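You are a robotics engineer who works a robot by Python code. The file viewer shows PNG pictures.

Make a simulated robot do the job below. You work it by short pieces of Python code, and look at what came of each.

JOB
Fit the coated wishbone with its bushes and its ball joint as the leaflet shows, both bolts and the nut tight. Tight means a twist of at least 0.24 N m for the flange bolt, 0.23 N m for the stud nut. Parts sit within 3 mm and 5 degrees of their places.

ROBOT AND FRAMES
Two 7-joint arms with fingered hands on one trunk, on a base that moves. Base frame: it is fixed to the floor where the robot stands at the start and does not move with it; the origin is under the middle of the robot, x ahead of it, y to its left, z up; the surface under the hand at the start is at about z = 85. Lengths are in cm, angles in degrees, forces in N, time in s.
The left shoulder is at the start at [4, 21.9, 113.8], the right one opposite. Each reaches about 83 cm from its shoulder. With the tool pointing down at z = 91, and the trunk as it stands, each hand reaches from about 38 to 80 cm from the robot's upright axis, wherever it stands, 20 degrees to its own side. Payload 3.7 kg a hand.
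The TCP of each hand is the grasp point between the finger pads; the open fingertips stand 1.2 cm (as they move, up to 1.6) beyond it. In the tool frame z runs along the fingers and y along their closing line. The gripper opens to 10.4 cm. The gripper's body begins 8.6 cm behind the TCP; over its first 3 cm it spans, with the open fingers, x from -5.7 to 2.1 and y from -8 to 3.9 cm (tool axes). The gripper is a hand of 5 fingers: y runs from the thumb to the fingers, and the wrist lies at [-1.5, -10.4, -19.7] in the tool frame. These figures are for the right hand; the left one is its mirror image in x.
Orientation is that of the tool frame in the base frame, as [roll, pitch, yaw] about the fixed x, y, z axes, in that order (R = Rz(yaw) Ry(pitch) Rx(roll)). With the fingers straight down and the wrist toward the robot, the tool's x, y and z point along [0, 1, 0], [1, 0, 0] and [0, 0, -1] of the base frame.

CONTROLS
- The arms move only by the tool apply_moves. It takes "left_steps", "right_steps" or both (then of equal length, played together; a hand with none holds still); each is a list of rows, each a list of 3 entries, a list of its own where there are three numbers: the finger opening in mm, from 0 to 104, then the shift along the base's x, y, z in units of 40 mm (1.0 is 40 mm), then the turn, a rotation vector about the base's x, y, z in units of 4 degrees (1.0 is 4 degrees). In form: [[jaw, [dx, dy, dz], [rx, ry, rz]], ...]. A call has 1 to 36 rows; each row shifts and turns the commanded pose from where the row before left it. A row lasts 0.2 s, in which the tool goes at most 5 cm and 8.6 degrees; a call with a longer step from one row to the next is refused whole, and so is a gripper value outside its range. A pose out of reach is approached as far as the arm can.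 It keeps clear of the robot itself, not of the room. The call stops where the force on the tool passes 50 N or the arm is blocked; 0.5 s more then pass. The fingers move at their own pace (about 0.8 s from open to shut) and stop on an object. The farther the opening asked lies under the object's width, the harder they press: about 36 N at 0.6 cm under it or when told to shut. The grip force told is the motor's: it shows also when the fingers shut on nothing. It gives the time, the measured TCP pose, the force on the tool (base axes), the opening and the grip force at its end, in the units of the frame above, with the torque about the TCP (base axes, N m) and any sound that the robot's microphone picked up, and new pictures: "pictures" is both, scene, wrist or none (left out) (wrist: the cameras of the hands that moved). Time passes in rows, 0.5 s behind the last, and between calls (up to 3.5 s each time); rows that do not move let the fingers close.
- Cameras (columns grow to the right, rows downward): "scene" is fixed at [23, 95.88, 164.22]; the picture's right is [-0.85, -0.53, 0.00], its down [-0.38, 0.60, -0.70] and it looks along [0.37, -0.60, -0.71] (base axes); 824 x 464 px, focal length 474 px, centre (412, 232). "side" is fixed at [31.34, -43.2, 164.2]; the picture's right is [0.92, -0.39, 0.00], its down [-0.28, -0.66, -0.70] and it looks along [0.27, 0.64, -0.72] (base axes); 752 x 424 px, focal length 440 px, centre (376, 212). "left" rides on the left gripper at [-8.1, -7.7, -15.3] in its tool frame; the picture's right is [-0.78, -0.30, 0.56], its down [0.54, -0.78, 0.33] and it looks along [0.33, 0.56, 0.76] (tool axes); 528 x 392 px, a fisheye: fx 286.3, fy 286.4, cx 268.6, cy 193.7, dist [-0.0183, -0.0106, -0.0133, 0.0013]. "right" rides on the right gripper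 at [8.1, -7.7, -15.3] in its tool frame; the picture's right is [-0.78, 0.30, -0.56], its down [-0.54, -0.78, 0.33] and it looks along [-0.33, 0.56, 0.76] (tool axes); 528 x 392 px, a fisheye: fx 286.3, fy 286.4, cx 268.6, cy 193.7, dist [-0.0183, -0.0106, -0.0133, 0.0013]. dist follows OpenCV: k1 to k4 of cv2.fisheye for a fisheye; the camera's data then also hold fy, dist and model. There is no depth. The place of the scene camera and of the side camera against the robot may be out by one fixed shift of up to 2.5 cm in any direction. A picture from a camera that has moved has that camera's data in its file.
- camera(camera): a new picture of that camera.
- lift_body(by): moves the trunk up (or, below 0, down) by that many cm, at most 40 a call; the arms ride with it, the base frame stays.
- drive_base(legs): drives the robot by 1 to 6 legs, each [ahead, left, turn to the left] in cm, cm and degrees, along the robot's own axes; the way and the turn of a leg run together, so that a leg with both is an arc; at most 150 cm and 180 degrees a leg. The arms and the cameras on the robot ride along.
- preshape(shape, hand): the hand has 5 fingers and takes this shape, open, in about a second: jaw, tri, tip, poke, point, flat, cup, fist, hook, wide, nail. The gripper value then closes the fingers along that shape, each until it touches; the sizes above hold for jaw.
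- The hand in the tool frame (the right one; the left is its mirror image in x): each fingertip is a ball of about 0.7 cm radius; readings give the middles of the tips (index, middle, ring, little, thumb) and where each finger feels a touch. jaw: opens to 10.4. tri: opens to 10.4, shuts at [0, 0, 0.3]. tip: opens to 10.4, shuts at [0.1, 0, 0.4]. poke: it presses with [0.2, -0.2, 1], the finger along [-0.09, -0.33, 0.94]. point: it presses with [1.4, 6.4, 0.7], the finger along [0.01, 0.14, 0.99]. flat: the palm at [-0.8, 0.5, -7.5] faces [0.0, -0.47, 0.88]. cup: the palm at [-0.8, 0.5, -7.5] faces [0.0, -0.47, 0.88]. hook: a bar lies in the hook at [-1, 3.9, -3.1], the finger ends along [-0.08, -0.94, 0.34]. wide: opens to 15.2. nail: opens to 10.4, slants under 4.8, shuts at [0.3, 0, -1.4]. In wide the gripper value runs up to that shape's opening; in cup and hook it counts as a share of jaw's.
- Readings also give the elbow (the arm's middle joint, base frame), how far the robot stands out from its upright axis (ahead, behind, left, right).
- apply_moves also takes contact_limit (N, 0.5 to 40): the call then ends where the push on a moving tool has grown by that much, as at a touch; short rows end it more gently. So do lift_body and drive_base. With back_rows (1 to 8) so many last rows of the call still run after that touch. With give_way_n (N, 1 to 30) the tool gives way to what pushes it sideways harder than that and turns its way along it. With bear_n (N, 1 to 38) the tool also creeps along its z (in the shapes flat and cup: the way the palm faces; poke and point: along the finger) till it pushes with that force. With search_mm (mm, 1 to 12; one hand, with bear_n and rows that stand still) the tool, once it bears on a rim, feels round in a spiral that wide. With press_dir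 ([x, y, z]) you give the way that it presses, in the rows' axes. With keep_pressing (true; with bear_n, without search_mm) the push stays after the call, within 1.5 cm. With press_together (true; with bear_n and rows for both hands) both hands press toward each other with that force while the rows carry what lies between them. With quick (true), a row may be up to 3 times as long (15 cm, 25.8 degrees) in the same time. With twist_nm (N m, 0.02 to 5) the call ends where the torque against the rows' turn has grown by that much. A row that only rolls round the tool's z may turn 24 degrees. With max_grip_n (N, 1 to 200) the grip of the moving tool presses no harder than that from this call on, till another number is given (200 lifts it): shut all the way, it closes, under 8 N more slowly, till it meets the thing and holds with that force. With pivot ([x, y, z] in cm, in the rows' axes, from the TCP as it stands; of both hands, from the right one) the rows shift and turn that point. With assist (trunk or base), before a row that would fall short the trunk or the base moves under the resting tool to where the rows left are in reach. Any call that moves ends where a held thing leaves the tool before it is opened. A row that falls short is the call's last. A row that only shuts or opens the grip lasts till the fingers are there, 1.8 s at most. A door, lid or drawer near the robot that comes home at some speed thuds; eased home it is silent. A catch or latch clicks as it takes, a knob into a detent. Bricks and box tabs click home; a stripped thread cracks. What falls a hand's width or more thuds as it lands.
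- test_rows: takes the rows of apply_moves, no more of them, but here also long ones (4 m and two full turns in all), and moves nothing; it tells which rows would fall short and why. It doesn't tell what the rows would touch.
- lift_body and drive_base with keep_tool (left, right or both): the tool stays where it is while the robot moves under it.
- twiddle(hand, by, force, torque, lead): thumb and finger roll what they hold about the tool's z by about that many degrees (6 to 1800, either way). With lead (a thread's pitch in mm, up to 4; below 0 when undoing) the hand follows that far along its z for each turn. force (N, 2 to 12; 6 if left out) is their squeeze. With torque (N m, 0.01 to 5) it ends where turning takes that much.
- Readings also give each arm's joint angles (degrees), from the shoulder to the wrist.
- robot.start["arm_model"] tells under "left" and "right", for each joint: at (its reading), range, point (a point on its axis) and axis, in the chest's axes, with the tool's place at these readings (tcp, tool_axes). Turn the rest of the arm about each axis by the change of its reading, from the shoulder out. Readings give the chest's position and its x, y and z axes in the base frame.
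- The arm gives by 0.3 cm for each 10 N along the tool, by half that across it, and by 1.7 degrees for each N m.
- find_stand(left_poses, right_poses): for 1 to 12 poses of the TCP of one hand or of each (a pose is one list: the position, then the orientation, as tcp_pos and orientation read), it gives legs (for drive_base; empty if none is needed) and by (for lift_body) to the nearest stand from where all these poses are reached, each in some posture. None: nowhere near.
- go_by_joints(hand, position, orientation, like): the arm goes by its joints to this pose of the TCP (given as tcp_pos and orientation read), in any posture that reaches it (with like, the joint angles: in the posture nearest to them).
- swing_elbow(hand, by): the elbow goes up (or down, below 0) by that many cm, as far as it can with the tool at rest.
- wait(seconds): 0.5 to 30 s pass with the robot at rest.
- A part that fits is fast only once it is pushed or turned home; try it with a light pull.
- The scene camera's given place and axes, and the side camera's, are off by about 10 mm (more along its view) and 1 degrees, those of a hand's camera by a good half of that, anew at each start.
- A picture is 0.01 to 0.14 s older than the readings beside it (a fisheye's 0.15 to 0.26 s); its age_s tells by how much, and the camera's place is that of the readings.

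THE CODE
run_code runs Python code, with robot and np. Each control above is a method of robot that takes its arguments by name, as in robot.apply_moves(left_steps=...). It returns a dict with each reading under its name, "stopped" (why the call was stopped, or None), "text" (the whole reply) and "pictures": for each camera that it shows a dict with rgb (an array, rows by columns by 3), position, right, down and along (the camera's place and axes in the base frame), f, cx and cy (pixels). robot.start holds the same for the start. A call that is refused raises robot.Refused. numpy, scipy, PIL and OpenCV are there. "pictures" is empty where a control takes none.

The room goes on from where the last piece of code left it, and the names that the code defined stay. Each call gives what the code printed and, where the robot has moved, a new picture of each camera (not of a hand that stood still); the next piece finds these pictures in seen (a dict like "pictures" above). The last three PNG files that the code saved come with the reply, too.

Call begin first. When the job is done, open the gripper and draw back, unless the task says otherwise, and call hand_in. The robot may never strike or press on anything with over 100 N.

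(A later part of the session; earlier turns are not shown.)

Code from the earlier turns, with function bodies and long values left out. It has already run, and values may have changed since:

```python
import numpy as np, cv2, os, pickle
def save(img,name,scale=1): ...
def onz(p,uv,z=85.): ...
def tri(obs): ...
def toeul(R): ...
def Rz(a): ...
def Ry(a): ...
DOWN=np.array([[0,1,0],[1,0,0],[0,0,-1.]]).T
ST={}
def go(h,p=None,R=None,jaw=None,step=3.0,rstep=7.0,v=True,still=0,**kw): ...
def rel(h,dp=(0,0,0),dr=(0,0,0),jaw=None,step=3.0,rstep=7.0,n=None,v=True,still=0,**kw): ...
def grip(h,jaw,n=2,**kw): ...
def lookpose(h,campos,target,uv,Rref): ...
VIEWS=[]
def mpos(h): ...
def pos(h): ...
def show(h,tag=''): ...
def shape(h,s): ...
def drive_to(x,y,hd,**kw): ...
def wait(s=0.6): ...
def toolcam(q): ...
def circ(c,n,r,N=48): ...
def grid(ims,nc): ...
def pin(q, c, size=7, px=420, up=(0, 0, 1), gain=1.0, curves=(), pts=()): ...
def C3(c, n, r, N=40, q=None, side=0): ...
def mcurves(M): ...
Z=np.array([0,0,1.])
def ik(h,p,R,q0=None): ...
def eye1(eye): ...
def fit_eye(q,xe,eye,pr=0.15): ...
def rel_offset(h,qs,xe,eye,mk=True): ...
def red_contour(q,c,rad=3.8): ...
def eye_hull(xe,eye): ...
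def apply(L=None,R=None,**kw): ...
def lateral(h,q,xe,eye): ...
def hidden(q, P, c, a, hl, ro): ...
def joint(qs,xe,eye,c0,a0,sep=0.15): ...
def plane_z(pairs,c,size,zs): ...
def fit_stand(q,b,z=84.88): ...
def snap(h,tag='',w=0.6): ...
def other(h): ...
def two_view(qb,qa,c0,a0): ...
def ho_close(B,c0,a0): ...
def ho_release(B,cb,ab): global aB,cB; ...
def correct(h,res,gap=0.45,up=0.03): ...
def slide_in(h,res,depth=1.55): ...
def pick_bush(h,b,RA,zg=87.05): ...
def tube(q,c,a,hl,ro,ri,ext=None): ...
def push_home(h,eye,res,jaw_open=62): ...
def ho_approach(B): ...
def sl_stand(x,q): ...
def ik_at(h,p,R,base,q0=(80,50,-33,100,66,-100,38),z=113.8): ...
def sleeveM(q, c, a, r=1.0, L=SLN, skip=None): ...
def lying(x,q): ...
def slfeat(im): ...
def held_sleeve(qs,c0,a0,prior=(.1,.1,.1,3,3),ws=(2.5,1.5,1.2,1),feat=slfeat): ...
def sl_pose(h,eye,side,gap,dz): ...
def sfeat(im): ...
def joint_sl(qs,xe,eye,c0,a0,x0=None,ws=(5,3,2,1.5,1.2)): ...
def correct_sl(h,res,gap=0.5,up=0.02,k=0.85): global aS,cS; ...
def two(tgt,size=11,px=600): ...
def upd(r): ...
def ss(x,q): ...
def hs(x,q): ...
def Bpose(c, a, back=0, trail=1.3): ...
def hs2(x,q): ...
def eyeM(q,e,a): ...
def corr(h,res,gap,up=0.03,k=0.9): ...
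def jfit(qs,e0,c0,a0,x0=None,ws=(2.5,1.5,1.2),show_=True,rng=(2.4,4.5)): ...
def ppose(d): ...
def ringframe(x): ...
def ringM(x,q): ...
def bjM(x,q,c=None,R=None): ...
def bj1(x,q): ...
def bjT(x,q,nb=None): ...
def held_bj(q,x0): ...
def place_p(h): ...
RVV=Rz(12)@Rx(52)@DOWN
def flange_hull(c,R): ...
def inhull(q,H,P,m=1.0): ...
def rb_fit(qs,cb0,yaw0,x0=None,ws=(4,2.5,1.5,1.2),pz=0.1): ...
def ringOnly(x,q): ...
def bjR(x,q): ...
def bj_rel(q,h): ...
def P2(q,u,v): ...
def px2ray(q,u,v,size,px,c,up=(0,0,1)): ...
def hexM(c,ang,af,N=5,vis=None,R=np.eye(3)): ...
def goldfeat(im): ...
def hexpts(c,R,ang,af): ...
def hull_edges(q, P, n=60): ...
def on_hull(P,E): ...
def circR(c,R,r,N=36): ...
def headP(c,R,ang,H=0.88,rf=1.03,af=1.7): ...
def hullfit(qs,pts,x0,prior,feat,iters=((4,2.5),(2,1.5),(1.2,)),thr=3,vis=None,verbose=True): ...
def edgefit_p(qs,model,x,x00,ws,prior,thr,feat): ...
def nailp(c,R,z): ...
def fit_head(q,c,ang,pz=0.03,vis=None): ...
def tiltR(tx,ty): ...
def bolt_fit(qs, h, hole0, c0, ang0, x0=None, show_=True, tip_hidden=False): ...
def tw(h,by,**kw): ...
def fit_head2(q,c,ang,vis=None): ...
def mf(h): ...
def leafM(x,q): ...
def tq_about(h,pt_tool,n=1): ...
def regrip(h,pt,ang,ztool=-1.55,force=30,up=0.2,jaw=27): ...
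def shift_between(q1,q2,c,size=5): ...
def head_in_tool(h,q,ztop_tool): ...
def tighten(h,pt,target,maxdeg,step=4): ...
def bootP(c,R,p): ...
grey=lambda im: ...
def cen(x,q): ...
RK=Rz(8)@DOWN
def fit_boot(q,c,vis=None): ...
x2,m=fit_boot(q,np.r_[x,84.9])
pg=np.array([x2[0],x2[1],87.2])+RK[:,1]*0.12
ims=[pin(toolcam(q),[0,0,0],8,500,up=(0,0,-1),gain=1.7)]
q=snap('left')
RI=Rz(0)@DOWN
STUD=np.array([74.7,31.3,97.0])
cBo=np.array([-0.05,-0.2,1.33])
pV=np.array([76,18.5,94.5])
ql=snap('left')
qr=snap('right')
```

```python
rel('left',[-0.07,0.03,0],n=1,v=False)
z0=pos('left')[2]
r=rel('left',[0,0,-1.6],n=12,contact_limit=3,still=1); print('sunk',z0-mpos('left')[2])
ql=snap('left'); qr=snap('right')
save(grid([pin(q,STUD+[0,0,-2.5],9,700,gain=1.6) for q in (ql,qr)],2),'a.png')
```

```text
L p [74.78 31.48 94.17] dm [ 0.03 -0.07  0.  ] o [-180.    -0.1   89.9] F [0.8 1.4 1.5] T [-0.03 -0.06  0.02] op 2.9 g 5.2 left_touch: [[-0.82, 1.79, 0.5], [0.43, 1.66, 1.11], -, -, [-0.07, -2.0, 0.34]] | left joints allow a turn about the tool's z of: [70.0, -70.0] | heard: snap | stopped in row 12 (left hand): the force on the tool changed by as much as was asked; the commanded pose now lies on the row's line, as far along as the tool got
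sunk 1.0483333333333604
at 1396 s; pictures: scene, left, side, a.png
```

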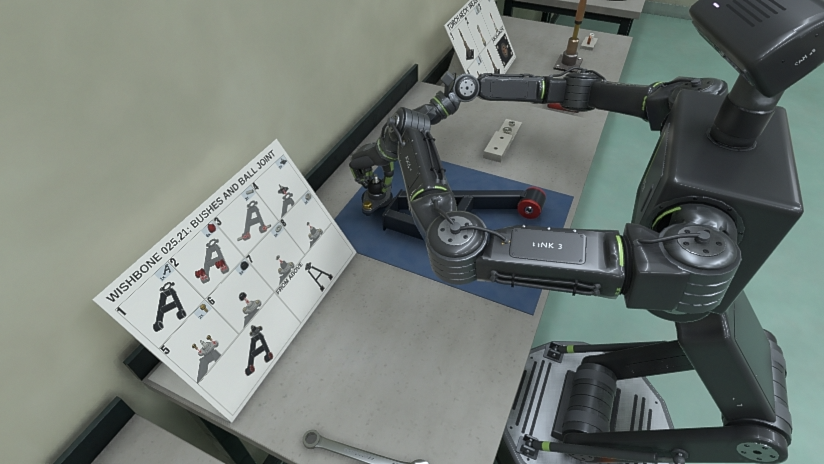

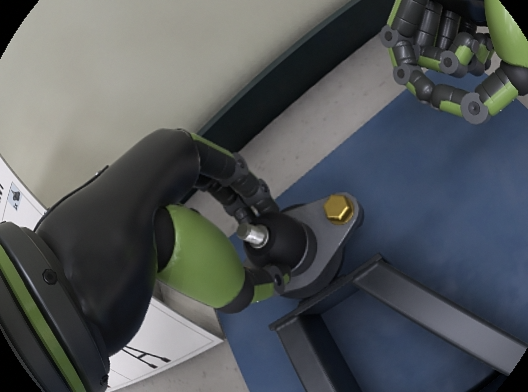

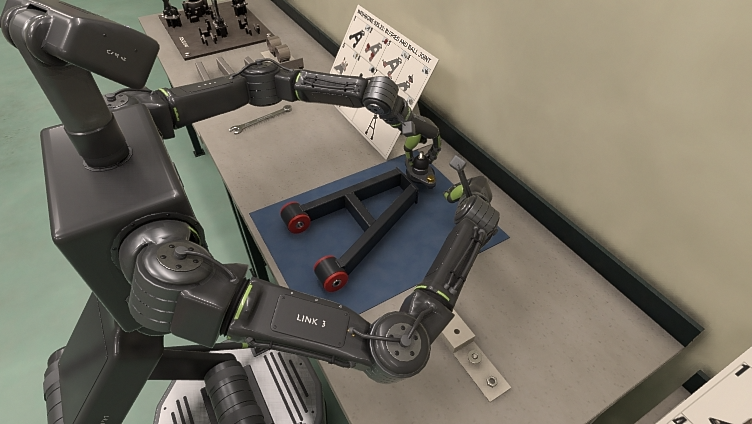

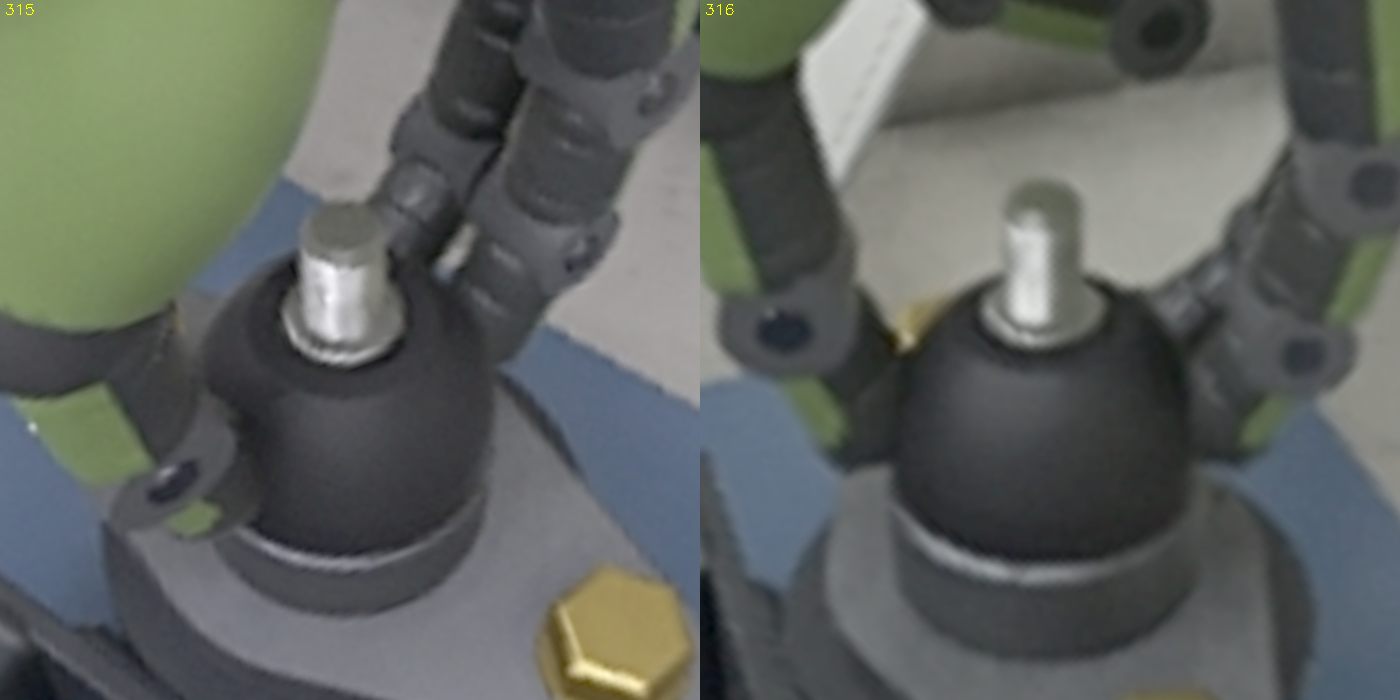

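```python
grip('left',56,n=3); rel('left',[0,0,7],step=1.5,v=False)
go('left',[60,46,106],Rz(0)@DOWN,v=False)
qr=snap('right')
W0=np.array([62.09,-15.65,86.8]); N0=np.array([62.89,-20.67,85.9])
idx=(228,229,232,233,254,256,264); qs=[VIEWS[i] for i in idx]
def washM(x,q):
    k=idx.index(q['i']); c=np.array(x[:3])+np.r_[x[6+2*k:8+2*k],0]
    return [C3(c-0.08*Z,Z,x[3],40,q,-1),C3(c-(x[5]-0.05)*Z,Z,x[3],40,q,1)]
xw=edgefit_p(qs,washM,np.r_[W0,1.3,0.55,0.35,np.zeros(14)],np.r_[W0,1.3,0.55,0.35,np.zeros(14)],(4,2.5,1.5,1.2),np.r_[1,1,1,.2,.1,.2,[0.1]*14],2,grey); print(xw)
save(grid([pin(q,W0,4.5,400,curves=mcurves(washM(xw,q))) for q in qs]+[pin(qr,STUD-[0,0,2.5],9,400,gain=1.6)],4),'a.png')
```

```text
L p [74.78 31.48 94.17] dm [-0.   -0.11 -0.05] o [-180.    -0.1   89.9] F [ 0.   0.4 -0.1] T [0.02 0.   0.02] op 5.6 g 0.1 left_mean force: [0.3, 0.18, 0.6] | right_mean force: [-0.31, -0.15, 0.19] | left joints allow a turn about the tool's z of: [70.0, -70.0]
[ 62.22 -15.74  86.72   1.31   0.55   0.16   0.01   0.02  -0.01   0.02  -0.16  -0.06  -0.05  -0.01  -0.01  -0.01   0.07   0.02   0.08   0.01]
at 1402 s; pictures: scene, left, side, a.png
```

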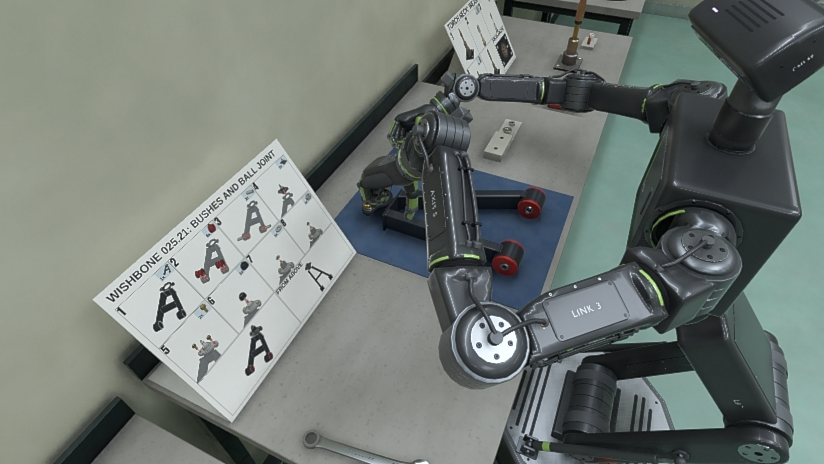

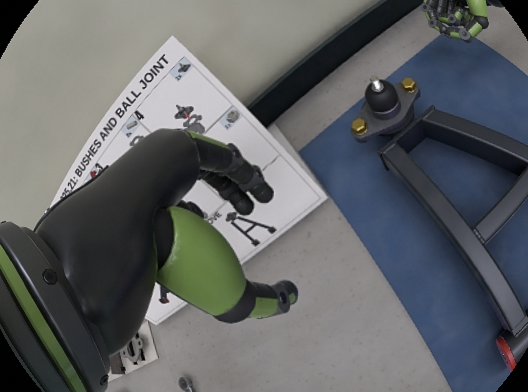

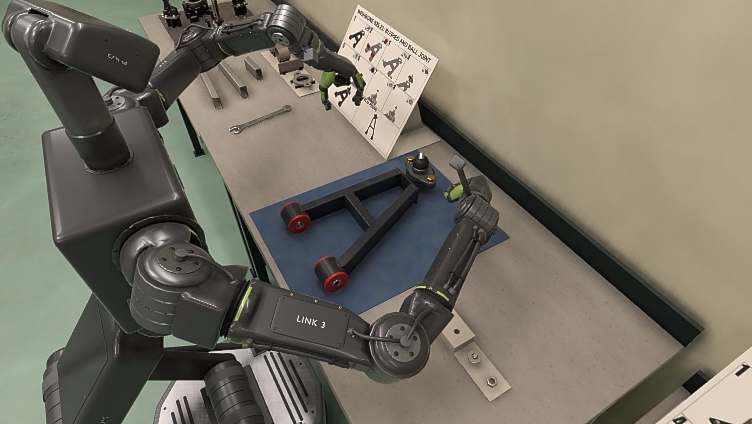

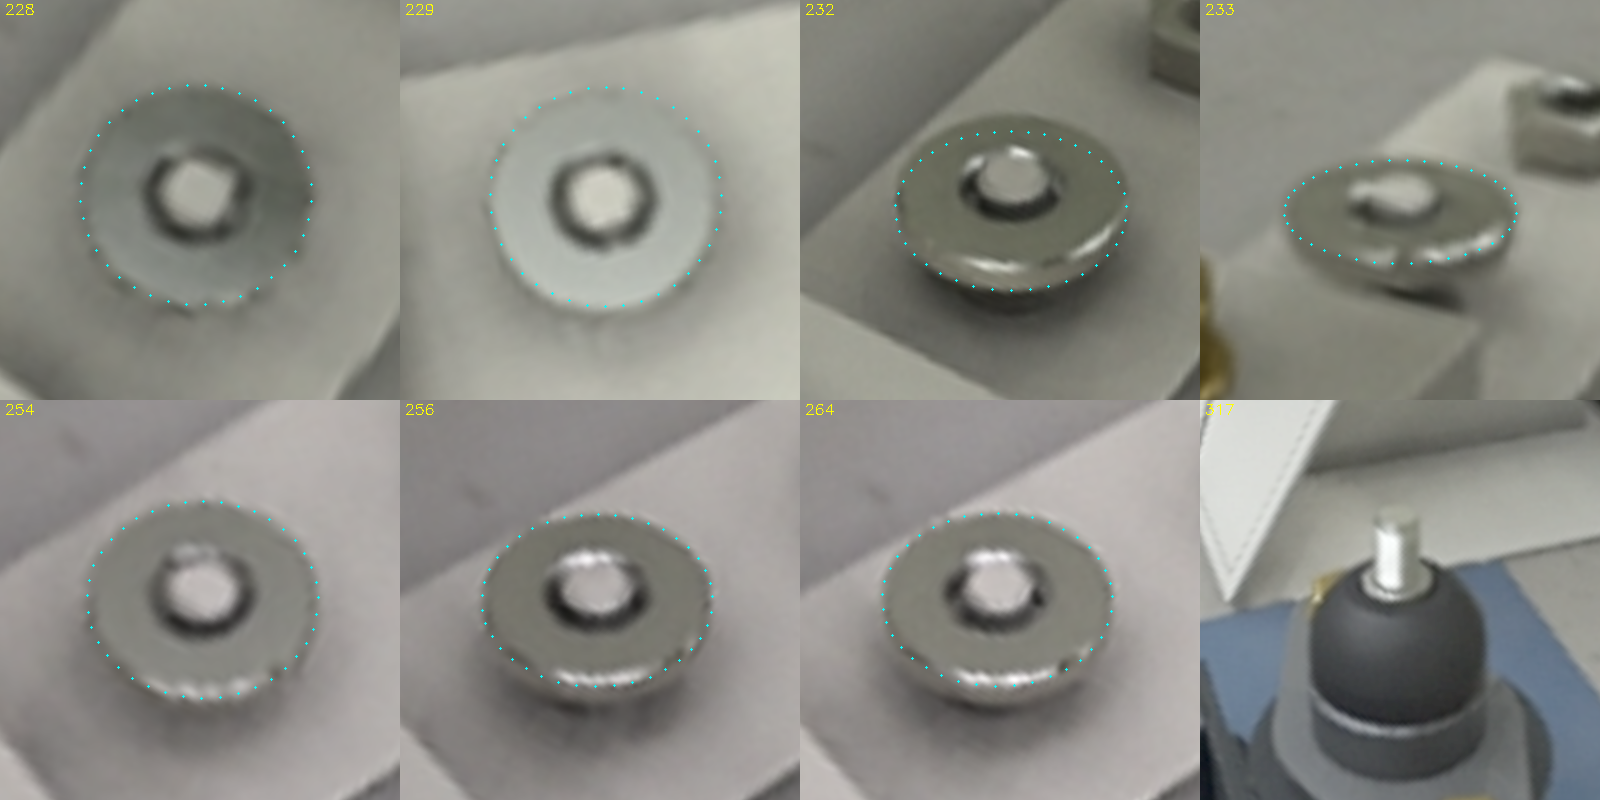

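```python
go('right',[72,10,101],RVV,v=False); go('right',[62,-10,100],Rz(0)@DOWN,v=False)
shape('right','tri')
WV=[]
for p,y in (([62.2,-17,93],-35),([60.5,-16.5,93],30),([62.2,-15.74,91],5)):
    R=Rz(y)@DOWN; print(ik('right',np.array(p,float),R)[1]); go('right',p,R,jaw=44,step=2); WV.append(snap('right'))
def washP(c,R,r=1.31,t=0.4):
    n=R[:,2]; return np.vstack([circR(c,R,r-0.07),circR(c-0.07*n,R,r),circR(c-(t-0.07)*n,R,r),circR(c-t*n,R,r-0.07)])
save(grid([pin(q,W0,5,500,gain=1.2,curves=[circ([62.22,-15.74,86.75],Z,1.27),circ([62.22,-15.74,86.75],Z,0.6,20)]) for q in WV],3),'a.png'); print(ST['right_fingertips'])
```

```text
right tri 9.53 [[0.81, 5.76, 0.3], [-0.99, 5.31, 0.52], [-2.59, -0.69, -5.71], [-3.58, -0.76, -6.23], [0.11, -5.7, 0.18]] None
0.0
 R p [ 62.18 -16.98  92.98] dm [-0.12  0.08 -0.1 ] o [180.  -0.  55.] F [-0.2  0.3  0.3] T [ 0.   -0.01 -0.01] op 4.37 g 0.1 right joints allow a turn about the tool's z of: [110.0, -220.0]
0.0
 R p [ 60.51 -16.48  92.98] dm [ 0.05  0.12 -0.08] o [179.9   0.  120. ] F [ 0.4 -0.2  0.3] T [-0.01 -0.01 -0.02] op 4.37 g 0.1 right joints allow a turn about the tool's z of: [170.0, -160.0]
0.0
 R p [ 62.18 -15.73  90.98] dm [-0.07  0.04 -0.1 ] o [180.   0.  95.] F [-0.4 -0.2 -0.1] T [ 0.03  0.02 -0.03] op 4.37 g 0.1 right joints allow a turn about the tool's z of: [150.0, -180.0]
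[[0.87, 2.93, 0.46], [-0.95, 2.92, 0.38], [-2.5, -0.69, -5.48], [-3.58, -0.76, -6.23], [-0.02, -2.98, 0.31]]
at 1414 s; pictures: scene, right, side, a.png
```

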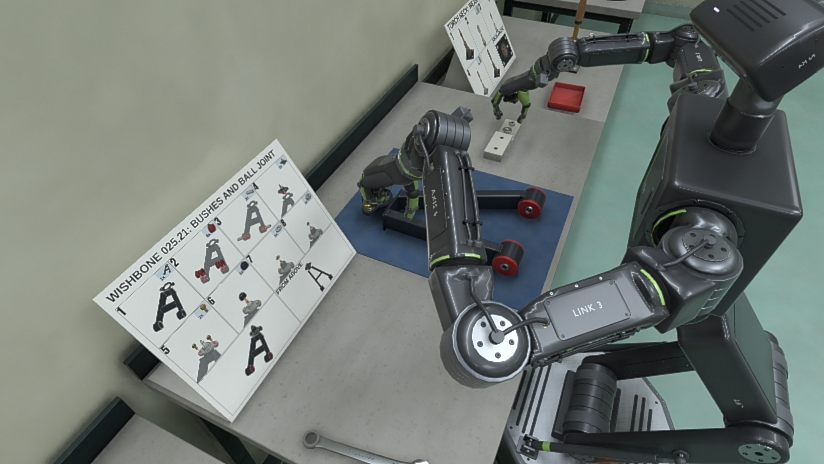

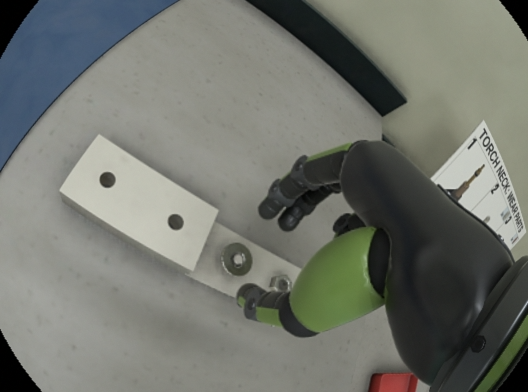

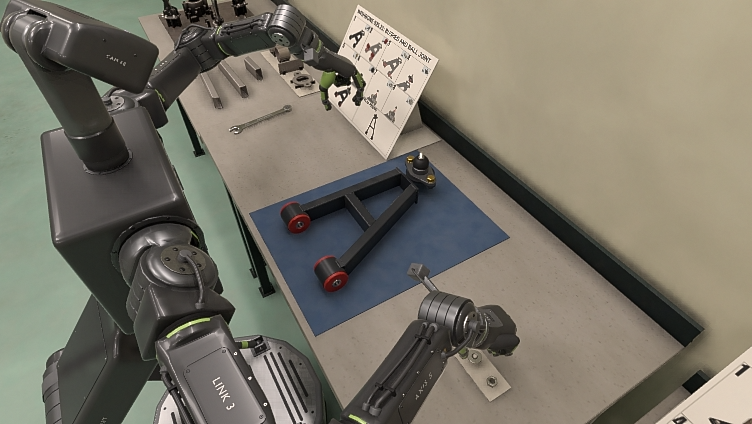

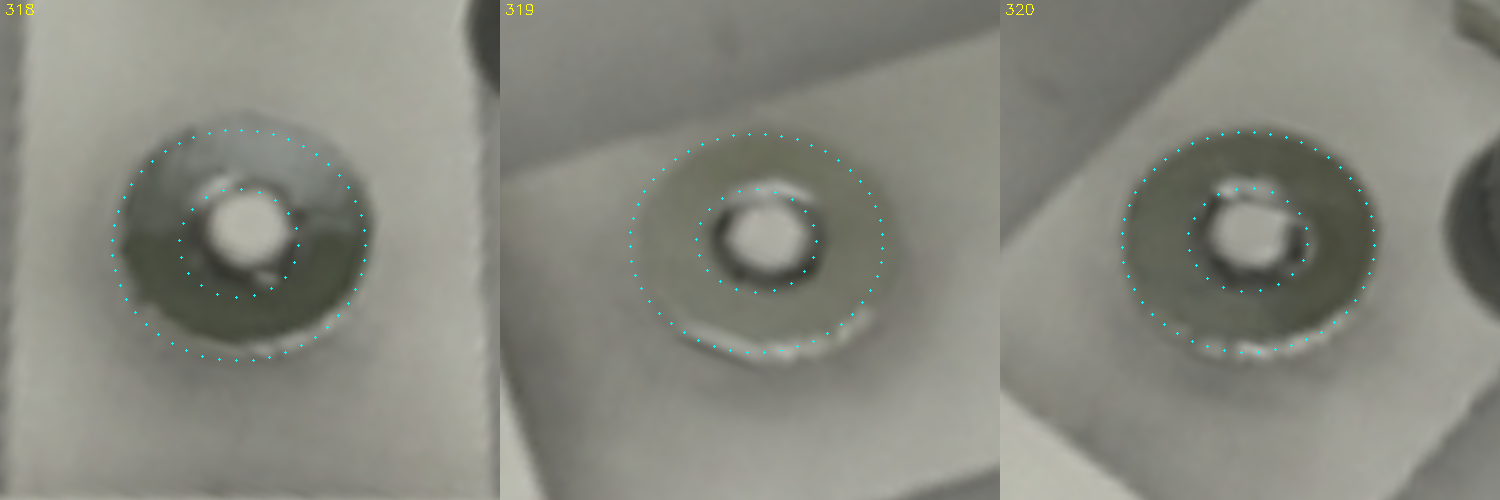

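```python
wc,e=tri([(q,px2ray(q,*u,5,500,W0)) for q,u in zip(WV,((247,229),(267,240),(251,236)))]); print(wc,e)
wl=onz(WV[2],px2ray(WV[2],251,236,5,500,W0),86.75); print(wl)
RW=Rz(5)@DOWN
pg=np.array([(wl[0]+wc[0])/2,(wl[1]+wc[1])/2,86.85])+RW[:,1]*0.2
go('right',pg+[0,0,1.5],RW,jaw=40,step=1,v=False)
r=go('right',pg,RW,step=0.4,contact_limit=2.2,still=1)
q=snap('right'); ims=[pin(toolcam(q),[0,-0.2,0.2],7,600,up=(0,0,-1),gain=1.3,curves=[circ([0,-0.2,0.1],Z,1.27)])]
save(grid(ims,1),'a.png')
```

```text
[ 62.16 -15.81  86.84] [0.5, 0.3, 0.9]
[ 62.22 -15.79  86.75]
 R p [ 62.4  -15.76  86.85] dm [0.07 0.1  0.  ] o [180.   0.  95.] F [ 0.5 -0.8 -0.4] T [ 0.02  0.02 -0.03] op 3.92 g 0.1 right joints allow a turn about the tool's z of: [140.0, -180.0]
at 1417 s; pictures: scene, right, side, a.png
```

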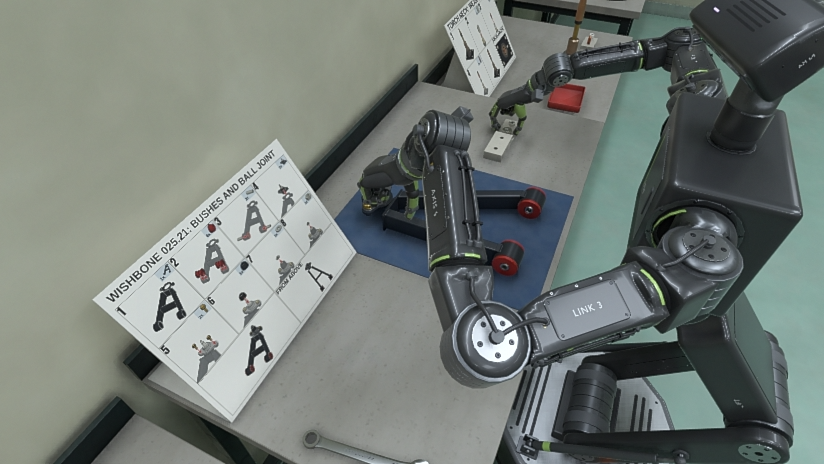

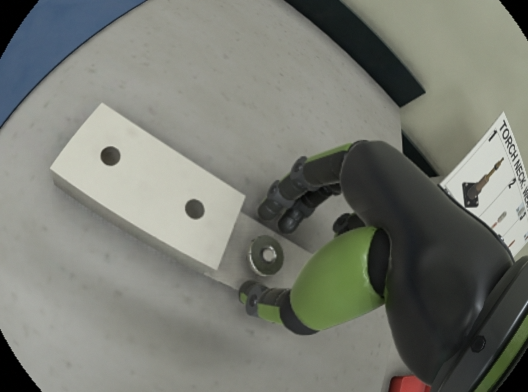

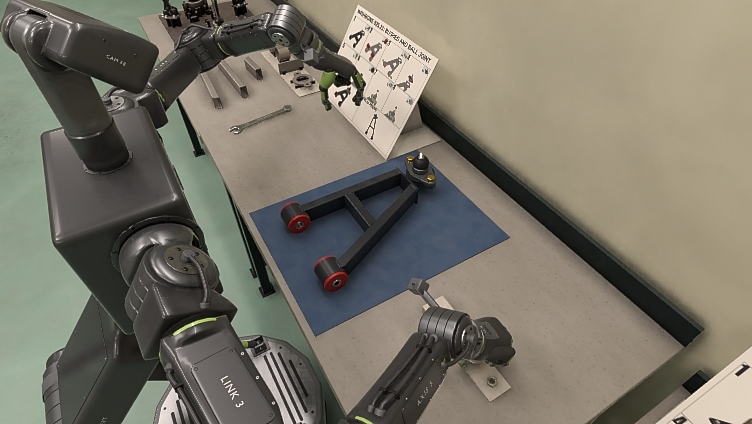

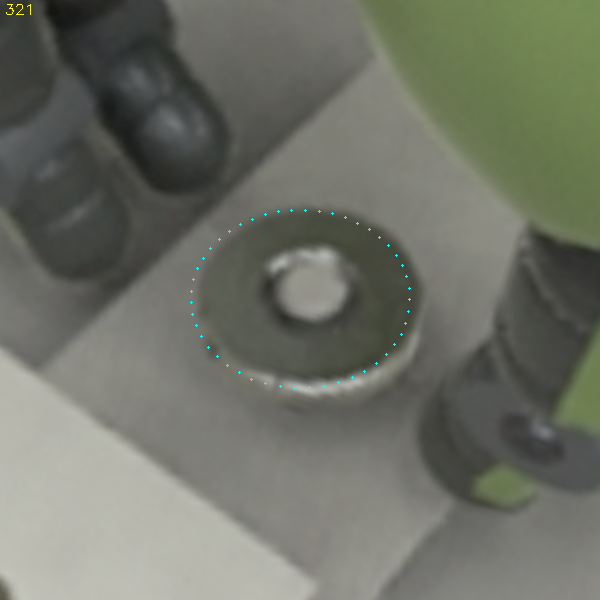

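```python
rel('right',RW@np.array([-0.08,-0.06,0]),n=1,v=False)
grip('right',0,n=4,max_grip_n=4); print(ST['right_fingertips'])
q=snap('right'); save(pin(toolcam(q),[0,-0.2,0.2],7,600,up=(0,0,-1),gain=1.3),'a.png')
```

```text
R p [ 62.34 -15.85  86.85] dm [-0.04 -0.01 -0.01] o [180.    0.1  95.1] F [-0.3 -0.8  0.2] T [ 0.   -0.01 -0.01] op 1.87 g 3.0 left_mean force: [0.06, -0.11, -0.29] | right_mean force: [0.21, -0.13, 0.0] | right_touch: [[0.62, 0.98, 0.4], [-0.63, 0.97, 0.37], -, -, [-0.01, -1.28, 0.34]] | right joints allow a turn about the tool's z of: [140.0, -180.0]
[[0.92, 1.53, 0.43], [-0.87, 1.44, 0.46], [-2.5, -0.64, -6.03], [-3.58, -0.7, -6.66], [-0.1, -1.9, 0.25]]
at 1420 s; pictures: scene, right, side, a.png
```

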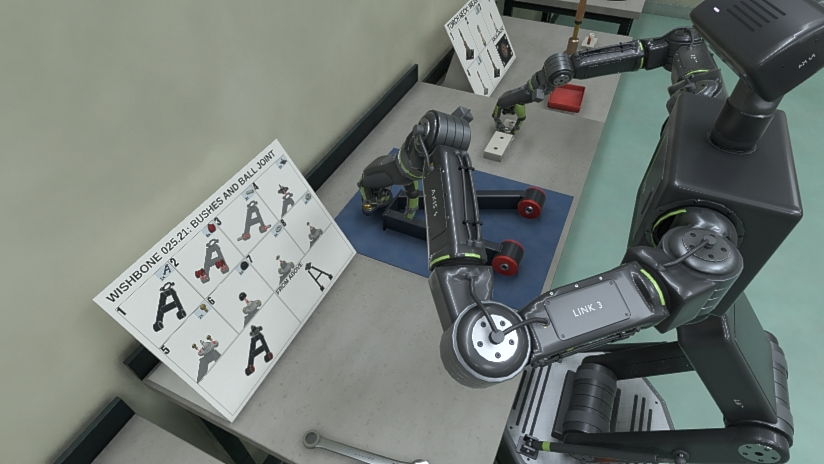

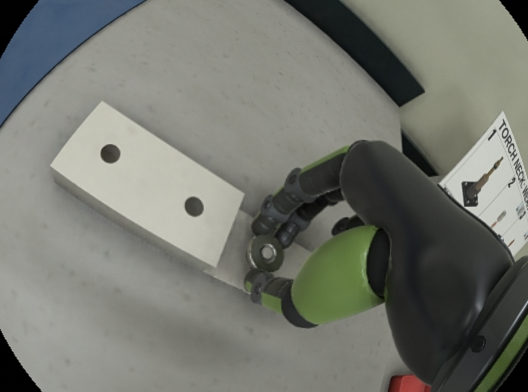

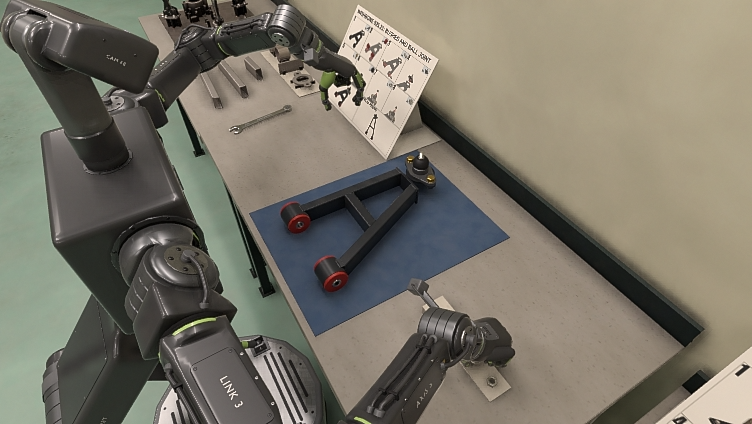

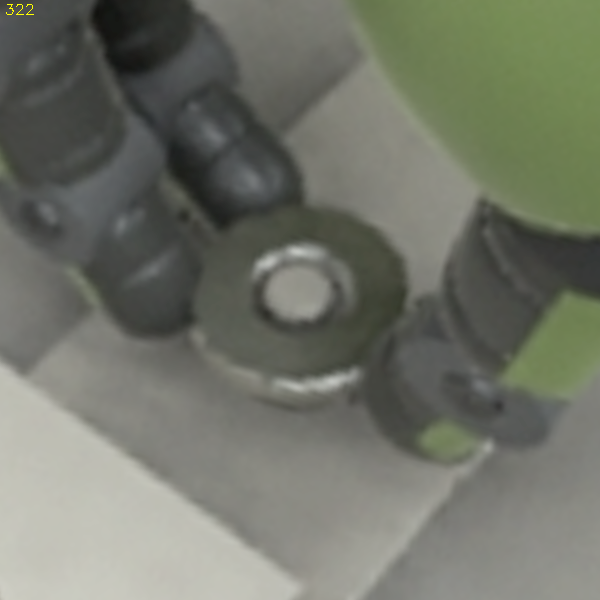

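```python
shape('left','tip'); grip('left',0,n=2,max_grip_n=3,v=False)
pO,RO=lookpose('left',[51,30,101],STUD,(425,180),Ry(-60)@DOWN); print(pO,toeul(RO),ik('left',pO,RO))
go('left',[60,46,106],RO,v=False); go('left',pO+[-3,2,3],RO,step=2,v=False); go('left',pO,RO,step=1.2,contact_limit=4)
grip('right',0,n=2,max_grip_n=4)
rel('right',[0,0,1.2],n=4,still=2)
q=snap('right'); ims=[pin(toolcam(q),[0,-0.2,0.2],6,500,up=(0,0,-1),gain=1.3)]
wait(2.5); show('right'); q=snap('right'); ims.append(pin(toolcam(q),[0,-0.2,0.2],6,500,up=(0,0,-1),gain=1.3))
save(grid(ims,2),'a.png')
```

```text
left tip 9.77 [[-0.15, 5.79, 0.21], [0.84, -0.32, -4.49], [2.54, -0.6, -5.47], [3.51, -0.74, -6.17], [0.04, -5.91, 0.18]] None
[ 66.08  41.11 100.59] [120.17  -2.   101.84] (array([ 66.5,  42. , -88.9, 120.4, -29.8, -83.2,  92.7]), 0.0)
 L p [ 66.09  41.09 100.58] dm [ 0.03 -0.11 -0.01] o [120.2  -2.  101.8] F [ 0.3  0.7 -1. ] T [ 0.01  0.01 -0.01] op 0.0 g 2.7 right_touch: [[0.66, 1.05, 0.48], [-0.55, 1.05, 0.32], -, -, [0.02, -1.3, 0.26]] | left joints allow a turn about the tool's z of: [110.0, -110.0]
 R p [ 62.34 -15.85  86.85] dm [-0.03 -0.03  0.01] o [180.    0.1  95.1] F [0.5 0.3 0.6] T [ 0.02 -0.04 -0.04] op 1.64 g 3.3 left_mean force: [0.12, 0.27, 0.32] | right_mean force: [-0.02, -0.13, 0.33] | right_touch: [[0.59, 1.14, 0.45], [-0.62, 1.02, 0.42], -, -, [0.04, -1.27, 0.39]] | right joints allow a turn about the tool's z of: [140.0, -180.0]
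 R p [ 62.35 -15.84  88.06] dm [0.05 0.06 0.  ] o [180.    0.1  95.1] F [-0.2  0.3  0.5] T [-0.03  0.04  0.03] op 1.46 g 4.4 left_mean force: [0.09, 0.19, -0.23] | right_mean force: [0.26, -0.21, -0.24] | right_touch: [[0.73, 1.06, 0.48], [-0.59, 1.04, 0.44], -, -, [-0.06, -1.25, 0.27]] | right joints allow a turn about the tool's z of: [150.0, -180.0]
 R p [ 62.35 -15.84  88.06] dm [ 0.04  0.05 -0.02] o [180.    0.1  95.1] F [ 0.1 -0.3  0.2] T [0.01 0.   0.  ] op 1.69 g 3.8 left_mean force: [0.08, -0.11, 0.17] | right_mean force: [0.05, 0.03, -0.07] | right_touch: [[0.61, 1.01, 0.4], [-0.68, 0.98, 0.48], -, -, [0.15, -1.31, 0.36]]
at 1436 s; pictures: scene, right, left, side, a.png
```

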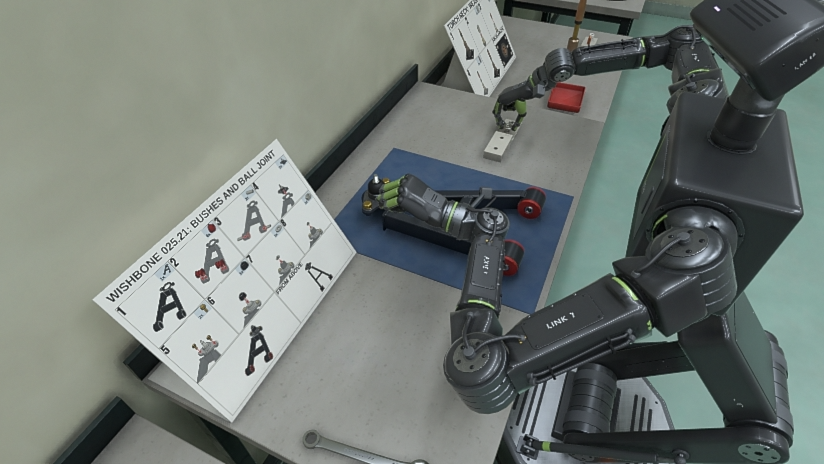

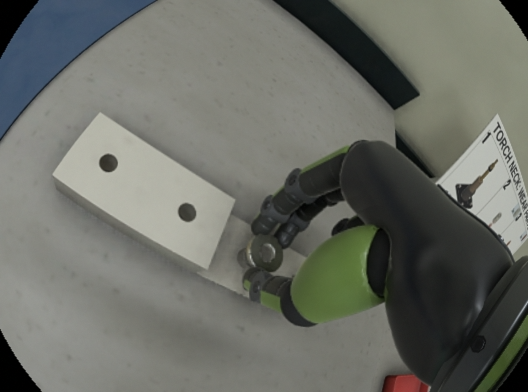

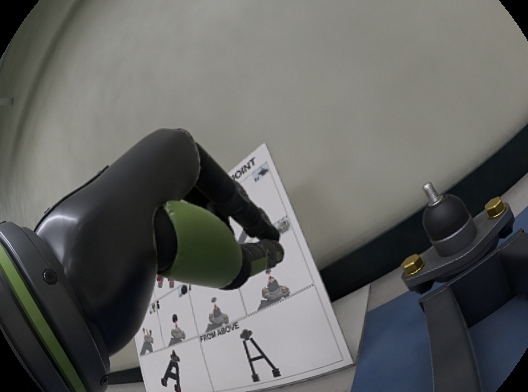

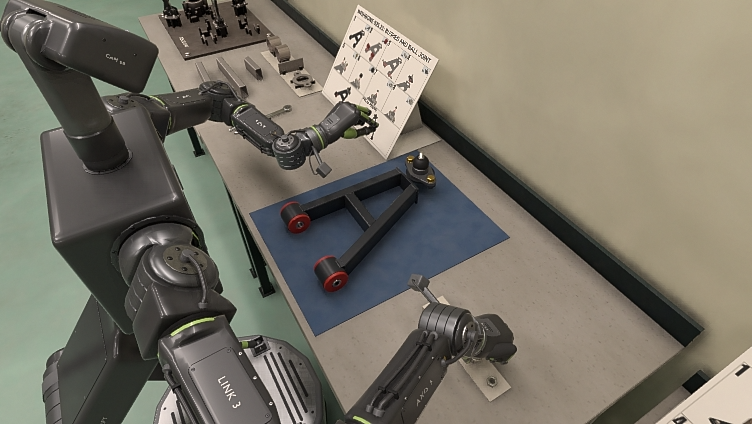

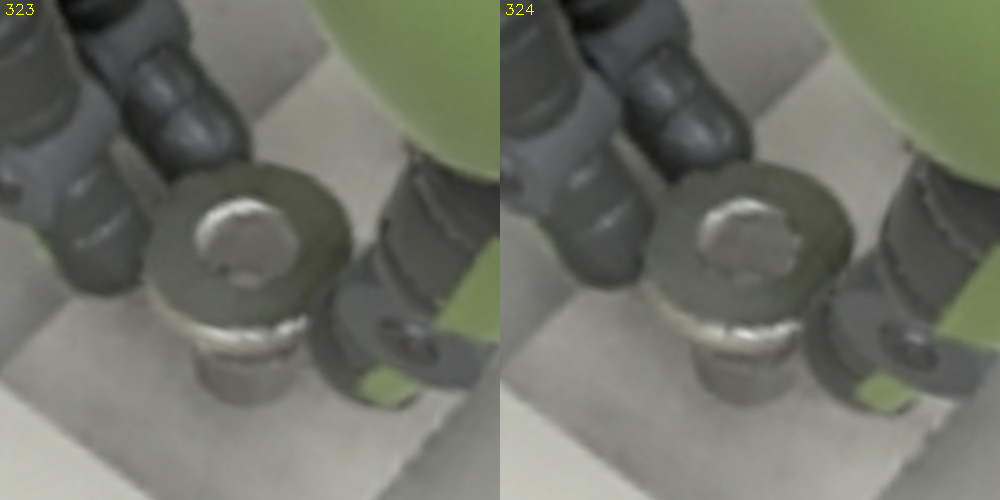

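```python
RI=Rz(8)@DOWN; cW=np.array([0,-0.12,0.55]); STUD=np.array([74.6,31.4,97.0])
rel('right',[0,0,13],step=1.8,v=False)
go('right',[73,24,102],RI,step=2.2,v=False)
go('right',STUD+[0,0,4]-RI@cW,RI,step=1.5,v=False)
go('right',STUD+[0,0,0.8]-RI@cW,RI,step=1,contact_limit=2.2,still=1)
qr=snap('right'); ql=snap('left')
save(grid([pin(q,STUD+[0,0,0.2],6,700,gain=1.3) for q in (qr,ql)],2),'a.png')
```

```text
R p [74.73 31.44 98.35] dm [0.03 0.1  0.  ] o [-180.   -0.   98.] F [ 1.2  0.3 -0.5] T [-0.02  0.02  0.  ] op 1.67 g 3.7 right_touch: [[0.7, 0.99, 0.5], [-0.57, 1.01, 0.45], -, -, [0.06, -1.28, 0.35]] | right joints allow a turn about the tool's z of: [50.0, -70.0]
at 1448 s; pictures: scene, right, side, a.png
```

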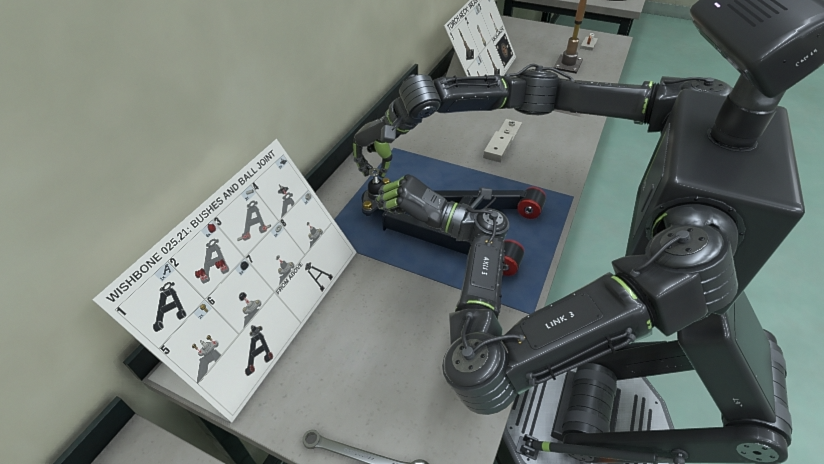

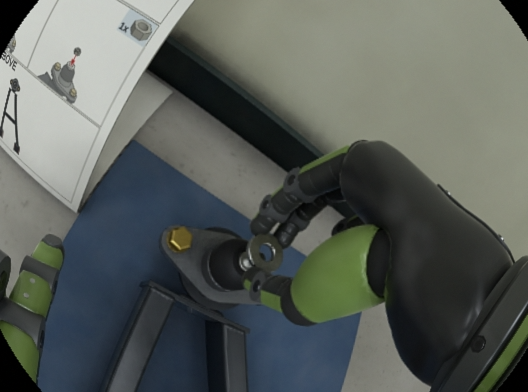

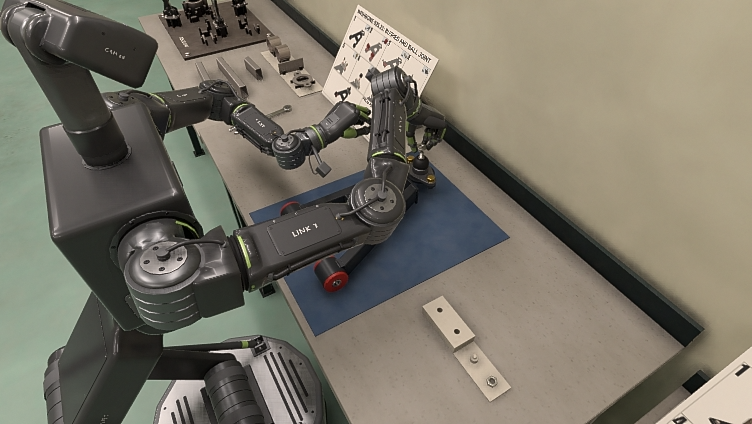

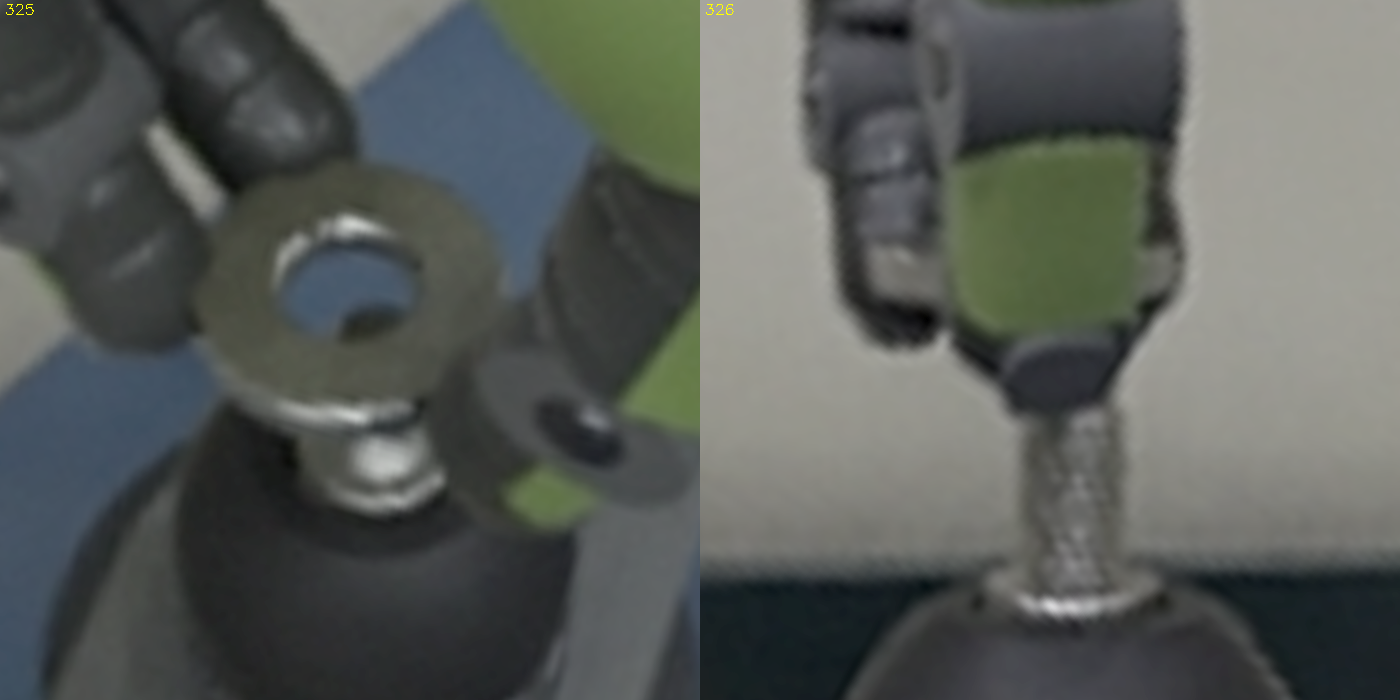

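```python
def two_view_offset(qa,da,qb,db,c):
    A=[]
    for q in (qa,qb):
        z=np.asarray(c)-q['position']; x=np.cross(z,Z); A.append(x[:2]/np.linalg.norm(x))
    return np.linalg.solve(np.array(A),[da,db])
d=two_view_offset(qr,30/116.7,ql,49/116.7,STUD); print(d)
rel('right',[d[0],d[1],-0.5],n=3,contact_limit=2.2,still=1)
qr=snap('right'); ql=snap('left')
save(grid([pin(q,STUD+[0,0,0.0],5,700,gain=1.3) for q in (qr,ql)],2),'a.png')
```

```text
[ 0.09 -0.42]
 R p [74.8  31.04 97.84] dm [-0.07  0.08 -0.05] o [-180.   -0.   98.] F [ 0.8  0.4 -0.2] T [-0.01 -0.01  0.02] op 1.78 g 4.2 right_touch: [[0.66, 0.97, 0.41], [-0.68, 0.95, 0.28], -, -, [-0.03, -1.28, 0.28]] | right joints allow a turn about the tool's z of: [50.0, -80.0]
at 1450 s; pictures: scene, right, side, a.png
```

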